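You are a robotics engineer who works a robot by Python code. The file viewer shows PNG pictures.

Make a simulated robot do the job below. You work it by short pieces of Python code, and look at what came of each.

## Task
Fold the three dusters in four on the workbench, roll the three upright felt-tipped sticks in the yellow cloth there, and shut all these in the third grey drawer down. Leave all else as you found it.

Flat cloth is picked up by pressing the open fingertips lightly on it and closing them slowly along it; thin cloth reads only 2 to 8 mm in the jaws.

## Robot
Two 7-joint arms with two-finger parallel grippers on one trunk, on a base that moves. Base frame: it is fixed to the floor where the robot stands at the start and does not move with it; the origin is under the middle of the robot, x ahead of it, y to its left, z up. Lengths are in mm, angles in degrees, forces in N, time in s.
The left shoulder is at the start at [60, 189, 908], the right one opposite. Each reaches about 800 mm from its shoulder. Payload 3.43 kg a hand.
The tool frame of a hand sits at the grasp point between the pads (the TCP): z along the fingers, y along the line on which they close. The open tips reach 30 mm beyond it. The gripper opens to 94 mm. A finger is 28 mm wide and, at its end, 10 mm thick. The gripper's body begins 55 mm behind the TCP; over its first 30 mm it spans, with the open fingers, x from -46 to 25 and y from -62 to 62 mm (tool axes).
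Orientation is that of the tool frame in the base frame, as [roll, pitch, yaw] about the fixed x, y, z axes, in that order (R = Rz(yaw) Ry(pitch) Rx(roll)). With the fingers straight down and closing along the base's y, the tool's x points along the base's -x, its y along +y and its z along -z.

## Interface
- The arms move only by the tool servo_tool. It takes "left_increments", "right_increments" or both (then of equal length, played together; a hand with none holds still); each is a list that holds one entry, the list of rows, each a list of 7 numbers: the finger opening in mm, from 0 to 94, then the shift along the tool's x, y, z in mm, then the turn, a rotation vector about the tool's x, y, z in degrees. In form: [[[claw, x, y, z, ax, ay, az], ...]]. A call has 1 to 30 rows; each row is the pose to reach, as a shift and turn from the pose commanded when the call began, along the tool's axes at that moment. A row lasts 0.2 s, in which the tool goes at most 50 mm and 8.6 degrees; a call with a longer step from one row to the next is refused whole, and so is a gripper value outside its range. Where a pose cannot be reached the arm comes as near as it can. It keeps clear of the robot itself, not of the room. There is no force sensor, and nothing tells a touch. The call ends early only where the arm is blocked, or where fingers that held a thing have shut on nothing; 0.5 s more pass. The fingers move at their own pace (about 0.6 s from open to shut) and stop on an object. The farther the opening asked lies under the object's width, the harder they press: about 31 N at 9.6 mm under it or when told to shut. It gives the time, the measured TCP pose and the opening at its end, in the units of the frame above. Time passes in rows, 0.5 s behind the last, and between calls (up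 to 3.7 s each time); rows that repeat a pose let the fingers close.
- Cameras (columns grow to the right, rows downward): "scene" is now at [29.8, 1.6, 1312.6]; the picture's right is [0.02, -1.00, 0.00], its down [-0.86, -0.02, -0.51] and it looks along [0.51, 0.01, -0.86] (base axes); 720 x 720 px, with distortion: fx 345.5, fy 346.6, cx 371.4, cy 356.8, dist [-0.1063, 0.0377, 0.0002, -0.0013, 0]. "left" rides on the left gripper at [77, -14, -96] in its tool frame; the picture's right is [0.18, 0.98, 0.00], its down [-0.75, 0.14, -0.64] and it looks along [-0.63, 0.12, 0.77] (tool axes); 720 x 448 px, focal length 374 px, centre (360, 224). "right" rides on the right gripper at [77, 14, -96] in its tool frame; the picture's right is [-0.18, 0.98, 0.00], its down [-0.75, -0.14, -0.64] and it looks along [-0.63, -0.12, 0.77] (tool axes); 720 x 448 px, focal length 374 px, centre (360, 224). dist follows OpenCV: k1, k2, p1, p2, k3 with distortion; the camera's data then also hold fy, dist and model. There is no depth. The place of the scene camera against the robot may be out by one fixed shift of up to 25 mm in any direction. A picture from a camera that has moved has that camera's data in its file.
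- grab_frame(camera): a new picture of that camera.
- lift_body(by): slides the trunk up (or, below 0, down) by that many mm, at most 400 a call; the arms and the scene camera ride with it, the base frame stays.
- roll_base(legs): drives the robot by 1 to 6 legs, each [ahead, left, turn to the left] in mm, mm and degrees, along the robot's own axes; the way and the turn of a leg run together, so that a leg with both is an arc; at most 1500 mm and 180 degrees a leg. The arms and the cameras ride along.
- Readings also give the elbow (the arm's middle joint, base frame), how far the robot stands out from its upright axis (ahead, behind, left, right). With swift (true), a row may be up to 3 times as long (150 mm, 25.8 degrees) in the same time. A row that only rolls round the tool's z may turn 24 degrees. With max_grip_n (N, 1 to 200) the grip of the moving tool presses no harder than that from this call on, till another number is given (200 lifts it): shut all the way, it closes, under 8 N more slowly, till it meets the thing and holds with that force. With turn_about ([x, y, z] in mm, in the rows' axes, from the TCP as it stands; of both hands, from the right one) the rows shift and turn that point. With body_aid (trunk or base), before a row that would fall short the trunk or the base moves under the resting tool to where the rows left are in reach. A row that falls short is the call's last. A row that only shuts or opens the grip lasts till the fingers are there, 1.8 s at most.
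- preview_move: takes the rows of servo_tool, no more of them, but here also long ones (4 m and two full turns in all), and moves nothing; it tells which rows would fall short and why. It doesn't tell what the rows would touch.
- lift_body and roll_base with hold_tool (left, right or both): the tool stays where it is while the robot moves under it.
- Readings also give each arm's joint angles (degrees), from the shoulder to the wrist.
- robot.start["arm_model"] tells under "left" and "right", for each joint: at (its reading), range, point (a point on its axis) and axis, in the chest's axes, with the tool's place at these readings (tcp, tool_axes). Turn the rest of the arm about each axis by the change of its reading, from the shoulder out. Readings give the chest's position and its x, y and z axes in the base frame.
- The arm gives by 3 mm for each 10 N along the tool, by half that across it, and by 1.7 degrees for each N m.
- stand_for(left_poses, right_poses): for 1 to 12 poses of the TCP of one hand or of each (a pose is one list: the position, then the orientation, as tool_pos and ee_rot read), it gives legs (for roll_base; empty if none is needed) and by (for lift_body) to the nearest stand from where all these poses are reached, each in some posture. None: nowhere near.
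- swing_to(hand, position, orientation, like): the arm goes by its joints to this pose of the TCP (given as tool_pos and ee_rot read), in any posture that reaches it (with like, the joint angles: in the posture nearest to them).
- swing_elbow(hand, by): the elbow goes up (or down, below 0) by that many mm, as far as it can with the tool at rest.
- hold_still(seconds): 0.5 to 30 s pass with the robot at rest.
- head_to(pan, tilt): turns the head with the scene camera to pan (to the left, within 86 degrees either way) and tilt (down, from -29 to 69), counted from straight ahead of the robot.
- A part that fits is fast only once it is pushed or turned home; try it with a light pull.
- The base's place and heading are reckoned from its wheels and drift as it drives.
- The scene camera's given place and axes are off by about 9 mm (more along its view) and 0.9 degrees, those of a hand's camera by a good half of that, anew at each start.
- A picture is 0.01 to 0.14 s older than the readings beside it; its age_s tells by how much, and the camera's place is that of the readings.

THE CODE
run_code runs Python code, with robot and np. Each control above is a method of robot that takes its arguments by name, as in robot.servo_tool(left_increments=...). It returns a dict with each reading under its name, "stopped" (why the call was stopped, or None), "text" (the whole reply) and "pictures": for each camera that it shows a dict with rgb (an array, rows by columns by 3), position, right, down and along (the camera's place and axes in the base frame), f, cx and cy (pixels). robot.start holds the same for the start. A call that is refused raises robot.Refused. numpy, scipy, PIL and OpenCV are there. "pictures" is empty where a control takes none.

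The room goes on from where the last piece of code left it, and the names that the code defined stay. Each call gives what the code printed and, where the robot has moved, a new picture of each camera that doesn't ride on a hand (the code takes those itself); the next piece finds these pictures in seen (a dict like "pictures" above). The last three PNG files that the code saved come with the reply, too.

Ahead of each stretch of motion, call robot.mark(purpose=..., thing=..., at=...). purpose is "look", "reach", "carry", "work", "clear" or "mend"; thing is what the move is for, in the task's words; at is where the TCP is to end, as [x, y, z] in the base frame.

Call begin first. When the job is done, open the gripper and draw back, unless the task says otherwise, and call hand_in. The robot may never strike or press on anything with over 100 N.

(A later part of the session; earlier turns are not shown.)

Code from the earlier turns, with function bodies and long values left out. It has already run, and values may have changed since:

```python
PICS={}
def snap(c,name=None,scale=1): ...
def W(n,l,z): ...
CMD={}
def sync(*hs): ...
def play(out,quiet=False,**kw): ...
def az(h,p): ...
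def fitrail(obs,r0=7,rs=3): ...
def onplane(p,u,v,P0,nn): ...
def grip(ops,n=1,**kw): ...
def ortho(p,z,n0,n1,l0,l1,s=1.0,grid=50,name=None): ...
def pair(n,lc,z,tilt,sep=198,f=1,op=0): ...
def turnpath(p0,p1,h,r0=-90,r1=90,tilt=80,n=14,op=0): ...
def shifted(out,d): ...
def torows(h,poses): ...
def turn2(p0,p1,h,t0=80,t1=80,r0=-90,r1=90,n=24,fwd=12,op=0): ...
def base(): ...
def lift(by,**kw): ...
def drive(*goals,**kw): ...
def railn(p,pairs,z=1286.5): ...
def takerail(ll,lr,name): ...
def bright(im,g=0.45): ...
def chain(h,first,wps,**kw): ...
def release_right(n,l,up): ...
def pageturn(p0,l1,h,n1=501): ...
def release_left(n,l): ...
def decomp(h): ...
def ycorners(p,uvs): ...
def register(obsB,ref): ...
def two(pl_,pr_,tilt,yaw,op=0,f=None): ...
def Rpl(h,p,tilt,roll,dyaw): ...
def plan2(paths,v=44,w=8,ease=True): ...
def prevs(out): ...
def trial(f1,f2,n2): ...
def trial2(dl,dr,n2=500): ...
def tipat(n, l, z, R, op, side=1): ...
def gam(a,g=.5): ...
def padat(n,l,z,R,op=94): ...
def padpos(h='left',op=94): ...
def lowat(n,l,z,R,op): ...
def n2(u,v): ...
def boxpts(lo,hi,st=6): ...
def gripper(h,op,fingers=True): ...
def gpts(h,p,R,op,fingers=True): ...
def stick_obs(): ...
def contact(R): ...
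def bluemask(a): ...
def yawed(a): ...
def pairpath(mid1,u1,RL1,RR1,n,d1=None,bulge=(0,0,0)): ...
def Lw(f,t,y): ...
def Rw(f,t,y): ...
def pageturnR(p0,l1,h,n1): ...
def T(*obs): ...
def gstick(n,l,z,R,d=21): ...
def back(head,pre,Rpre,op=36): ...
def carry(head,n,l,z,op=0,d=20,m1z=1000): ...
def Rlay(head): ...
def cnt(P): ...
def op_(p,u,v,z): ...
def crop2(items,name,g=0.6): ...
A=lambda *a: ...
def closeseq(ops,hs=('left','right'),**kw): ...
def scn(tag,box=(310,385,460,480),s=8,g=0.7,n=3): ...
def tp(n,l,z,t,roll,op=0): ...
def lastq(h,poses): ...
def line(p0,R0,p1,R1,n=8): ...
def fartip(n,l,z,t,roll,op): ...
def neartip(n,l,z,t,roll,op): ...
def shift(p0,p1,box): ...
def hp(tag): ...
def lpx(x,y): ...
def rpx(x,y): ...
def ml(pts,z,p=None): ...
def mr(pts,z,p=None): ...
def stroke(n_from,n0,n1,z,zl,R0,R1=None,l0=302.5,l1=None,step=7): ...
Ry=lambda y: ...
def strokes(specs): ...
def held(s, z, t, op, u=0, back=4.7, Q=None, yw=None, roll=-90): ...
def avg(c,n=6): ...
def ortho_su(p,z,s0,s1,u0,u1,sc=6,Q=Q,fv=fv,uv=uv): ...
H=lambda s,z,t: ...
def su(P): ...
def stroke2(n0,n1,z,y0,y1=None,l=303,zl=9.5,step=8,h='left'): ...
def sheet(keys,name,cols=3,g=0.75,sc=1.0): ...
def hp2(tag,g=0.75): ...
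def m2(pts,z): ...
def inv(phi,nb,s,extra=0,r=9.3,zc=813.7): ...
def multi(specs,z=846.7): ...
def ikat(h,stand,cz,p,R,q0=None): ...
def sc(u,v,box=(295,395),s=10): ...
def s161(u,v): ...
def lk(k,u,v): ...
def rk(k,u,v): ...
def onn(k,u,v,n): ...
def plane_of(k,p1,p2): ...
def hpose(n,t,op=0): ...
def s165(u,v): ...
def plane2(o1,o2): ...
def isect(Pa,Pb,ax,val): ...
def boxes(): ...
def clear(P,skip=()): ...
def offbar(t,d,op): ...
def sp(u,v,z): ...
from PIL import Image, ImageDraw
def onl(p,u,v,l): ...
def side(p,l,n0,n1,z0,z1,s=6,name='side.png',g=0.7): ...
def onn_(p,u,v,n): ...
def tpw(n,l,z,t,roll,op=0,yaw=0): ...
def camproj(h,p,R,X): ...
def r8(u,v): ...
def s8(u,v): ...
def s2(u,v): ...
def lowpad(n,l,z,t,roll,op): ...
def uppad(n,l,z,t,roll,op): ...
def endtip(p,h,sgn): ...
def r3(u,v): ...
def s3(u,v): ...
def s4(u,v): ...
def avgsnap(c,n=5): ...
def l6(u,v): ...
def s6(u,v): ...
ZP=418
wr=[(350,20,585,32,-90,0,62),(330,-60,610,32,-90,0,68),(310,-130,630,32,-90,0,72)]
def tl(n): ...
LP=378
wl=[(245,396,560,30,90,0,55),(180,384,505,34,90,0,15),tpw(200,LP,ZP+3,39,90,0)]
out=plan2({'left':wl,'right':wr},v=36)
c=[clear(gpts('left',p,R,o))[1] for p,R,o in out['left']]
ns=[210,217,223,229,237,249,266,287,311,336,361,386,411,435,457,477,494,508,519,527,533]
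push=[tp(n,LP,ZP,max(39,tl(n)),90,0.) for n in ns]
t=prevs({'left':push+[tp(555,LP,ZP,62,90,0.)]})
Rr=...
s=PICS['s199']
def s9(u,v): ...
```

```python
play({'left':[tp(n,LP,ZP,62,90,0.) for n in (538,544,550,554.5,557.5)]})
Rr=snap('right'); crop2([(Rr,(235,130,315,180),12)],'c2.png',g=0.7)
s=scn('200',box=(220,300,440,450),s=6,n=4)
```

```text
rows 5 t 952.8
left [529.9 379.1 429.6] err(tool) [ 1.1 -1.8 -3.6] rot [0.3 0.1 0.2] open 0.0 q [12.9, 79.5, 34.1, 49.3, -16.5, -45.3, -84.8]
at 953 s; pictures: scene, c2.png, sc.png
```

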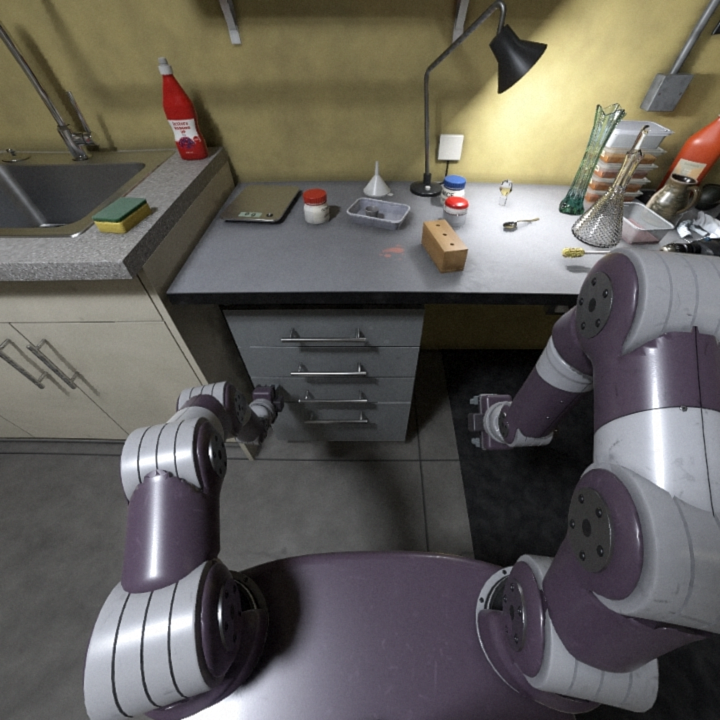

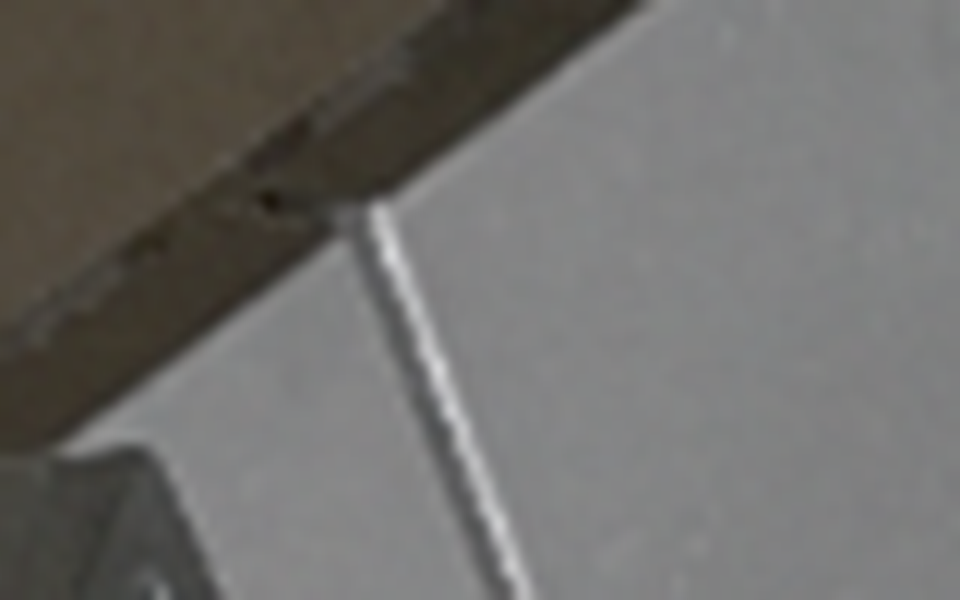

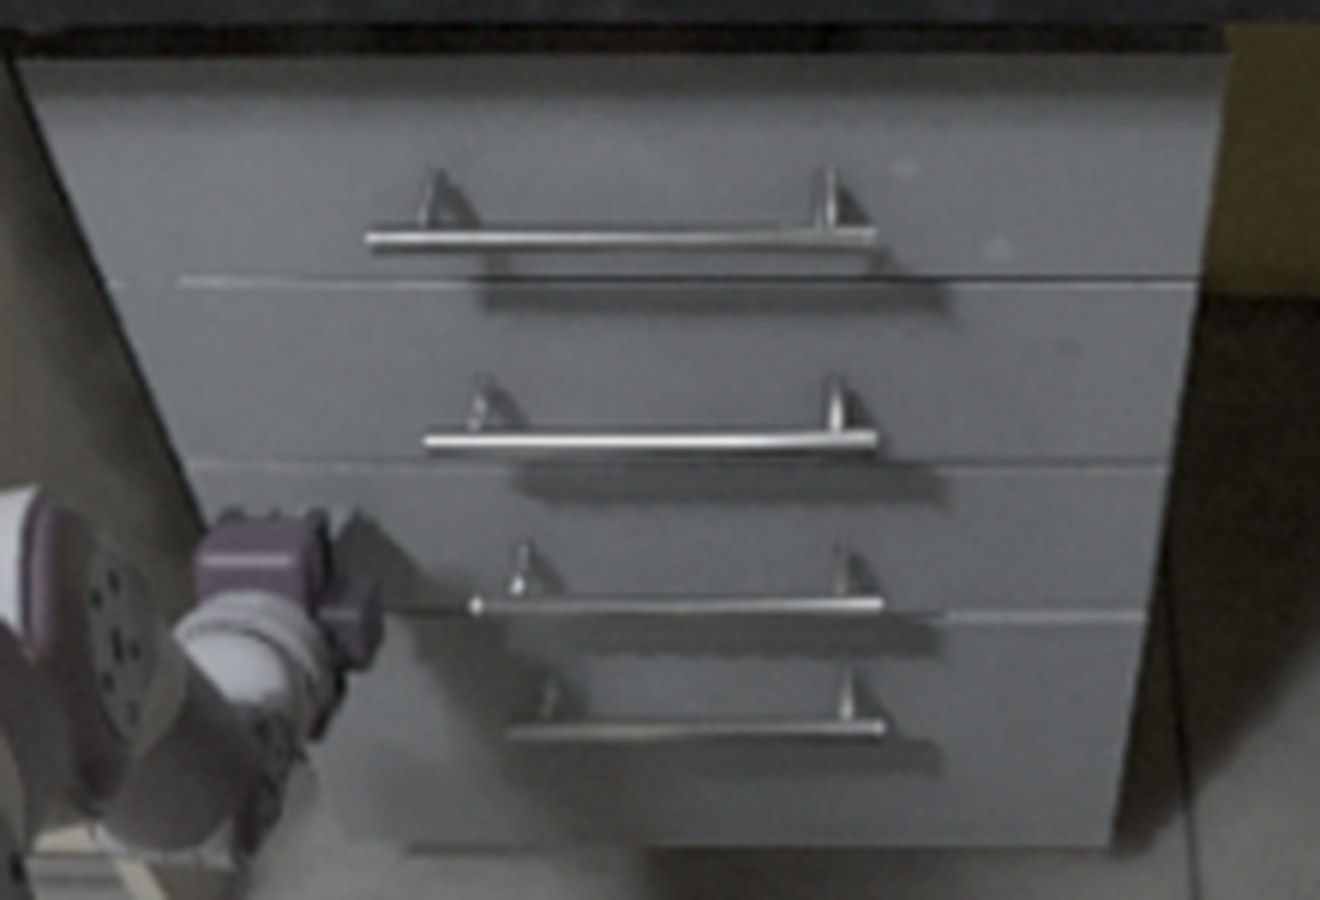

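```python
robot.mark(purpose='clear',thing='the third grey drawer',at=W(325,372,600).tolist())
wl=[(485,LP,445,61,90,0,20),(400,LP,515,48,90,0,60),(325,372,600,35,90,0,80)]
out=plan2({'left':wl},v=38)
print([clear(gpts('left',p,R,o),skip=('panel','fwall','lwall','floor','h3','rwall'))[1] for p,R,o in out['left']])
t=prevs(out); print(t)
if t=='every row is in reach':
    play(out)
    Rr=snap('right'); crop2([(Rr,(235,130,315,180),12)],'c2.png',g=0.7)
    s=scn('201',box=(150,130,720,460),s=2.5,n=4) if False else scn('201',box=(150,130,720,460),s=2,n=4)
    Image.fromarray(robot.start['pictures']['scene']['rgb']).save('start.png')
```

```text
[21, 31, 49, 67, 69, 83, 101, 122, 138, 141]
every row is in reach
rows 10 t 955.3
left [325.1 371.3 600.5] err(tool) [-0.7  0.3 -0.4] rot [-0.2  0.4  0.1] open 78.8 q [18.3, 17.6, 45.8, 112.4, -20.0, -31.3, -88.1]
at 955 s; pictures: scene, c2.png, sc.png, start.png
```

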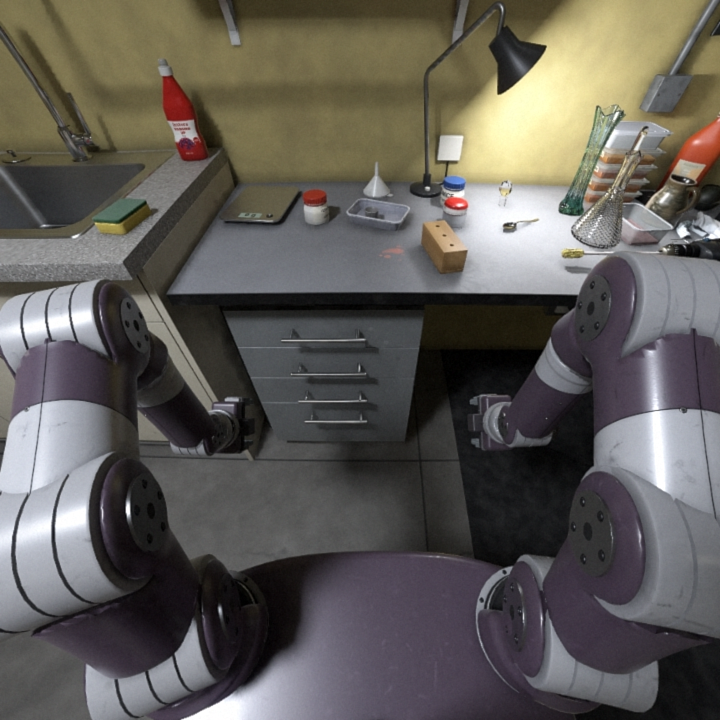

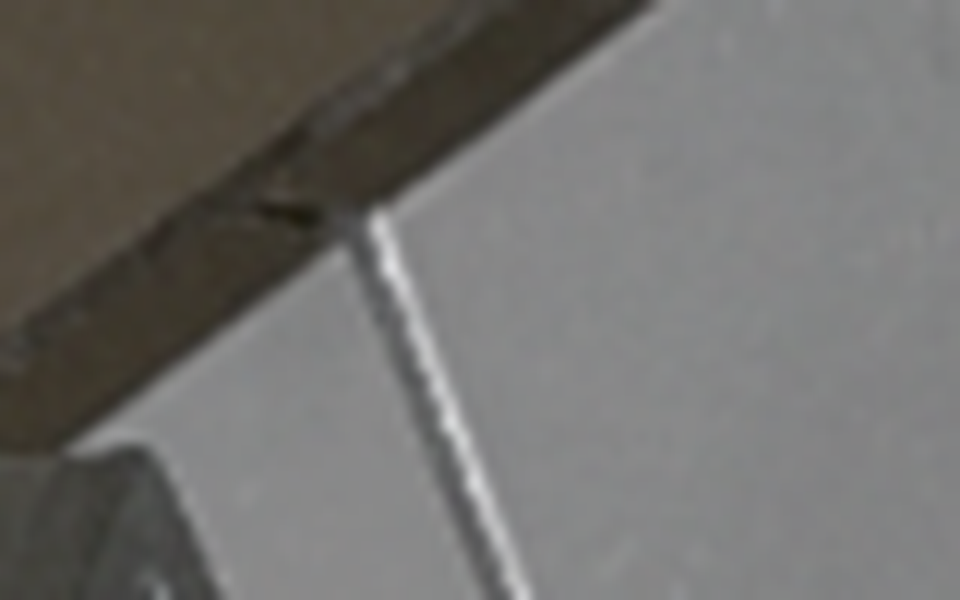

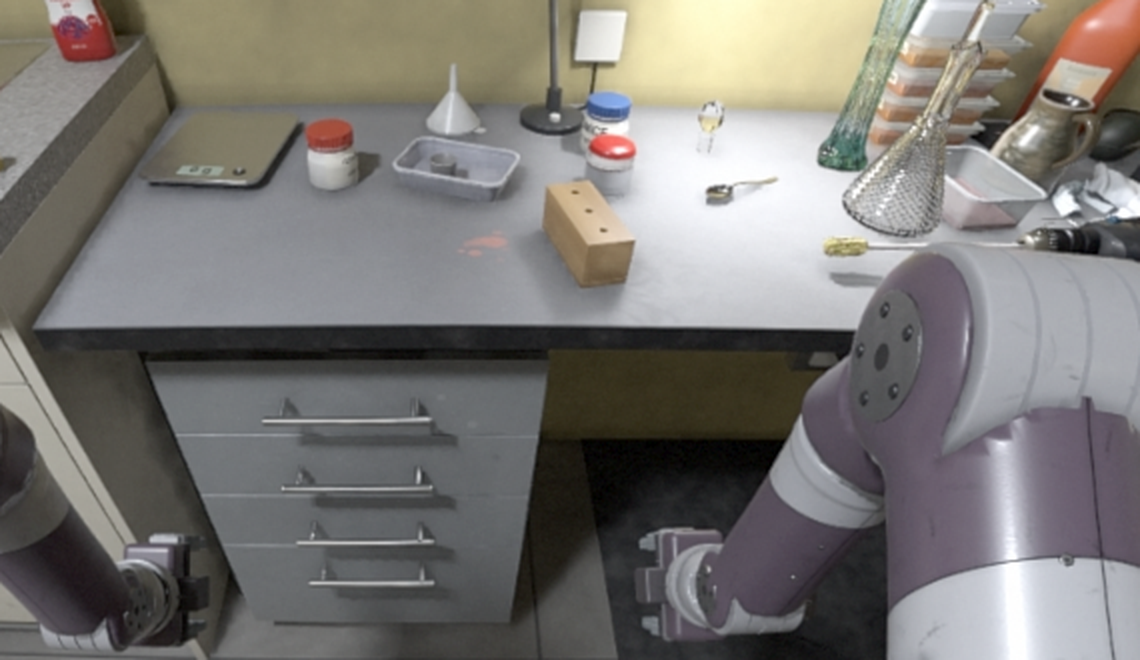

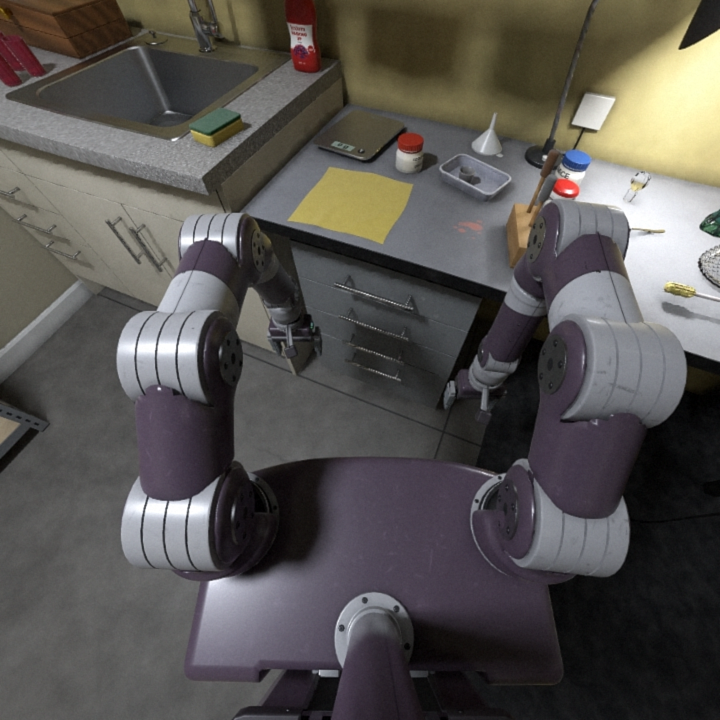

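Request:
hand_in()

```text
Handed in.
```

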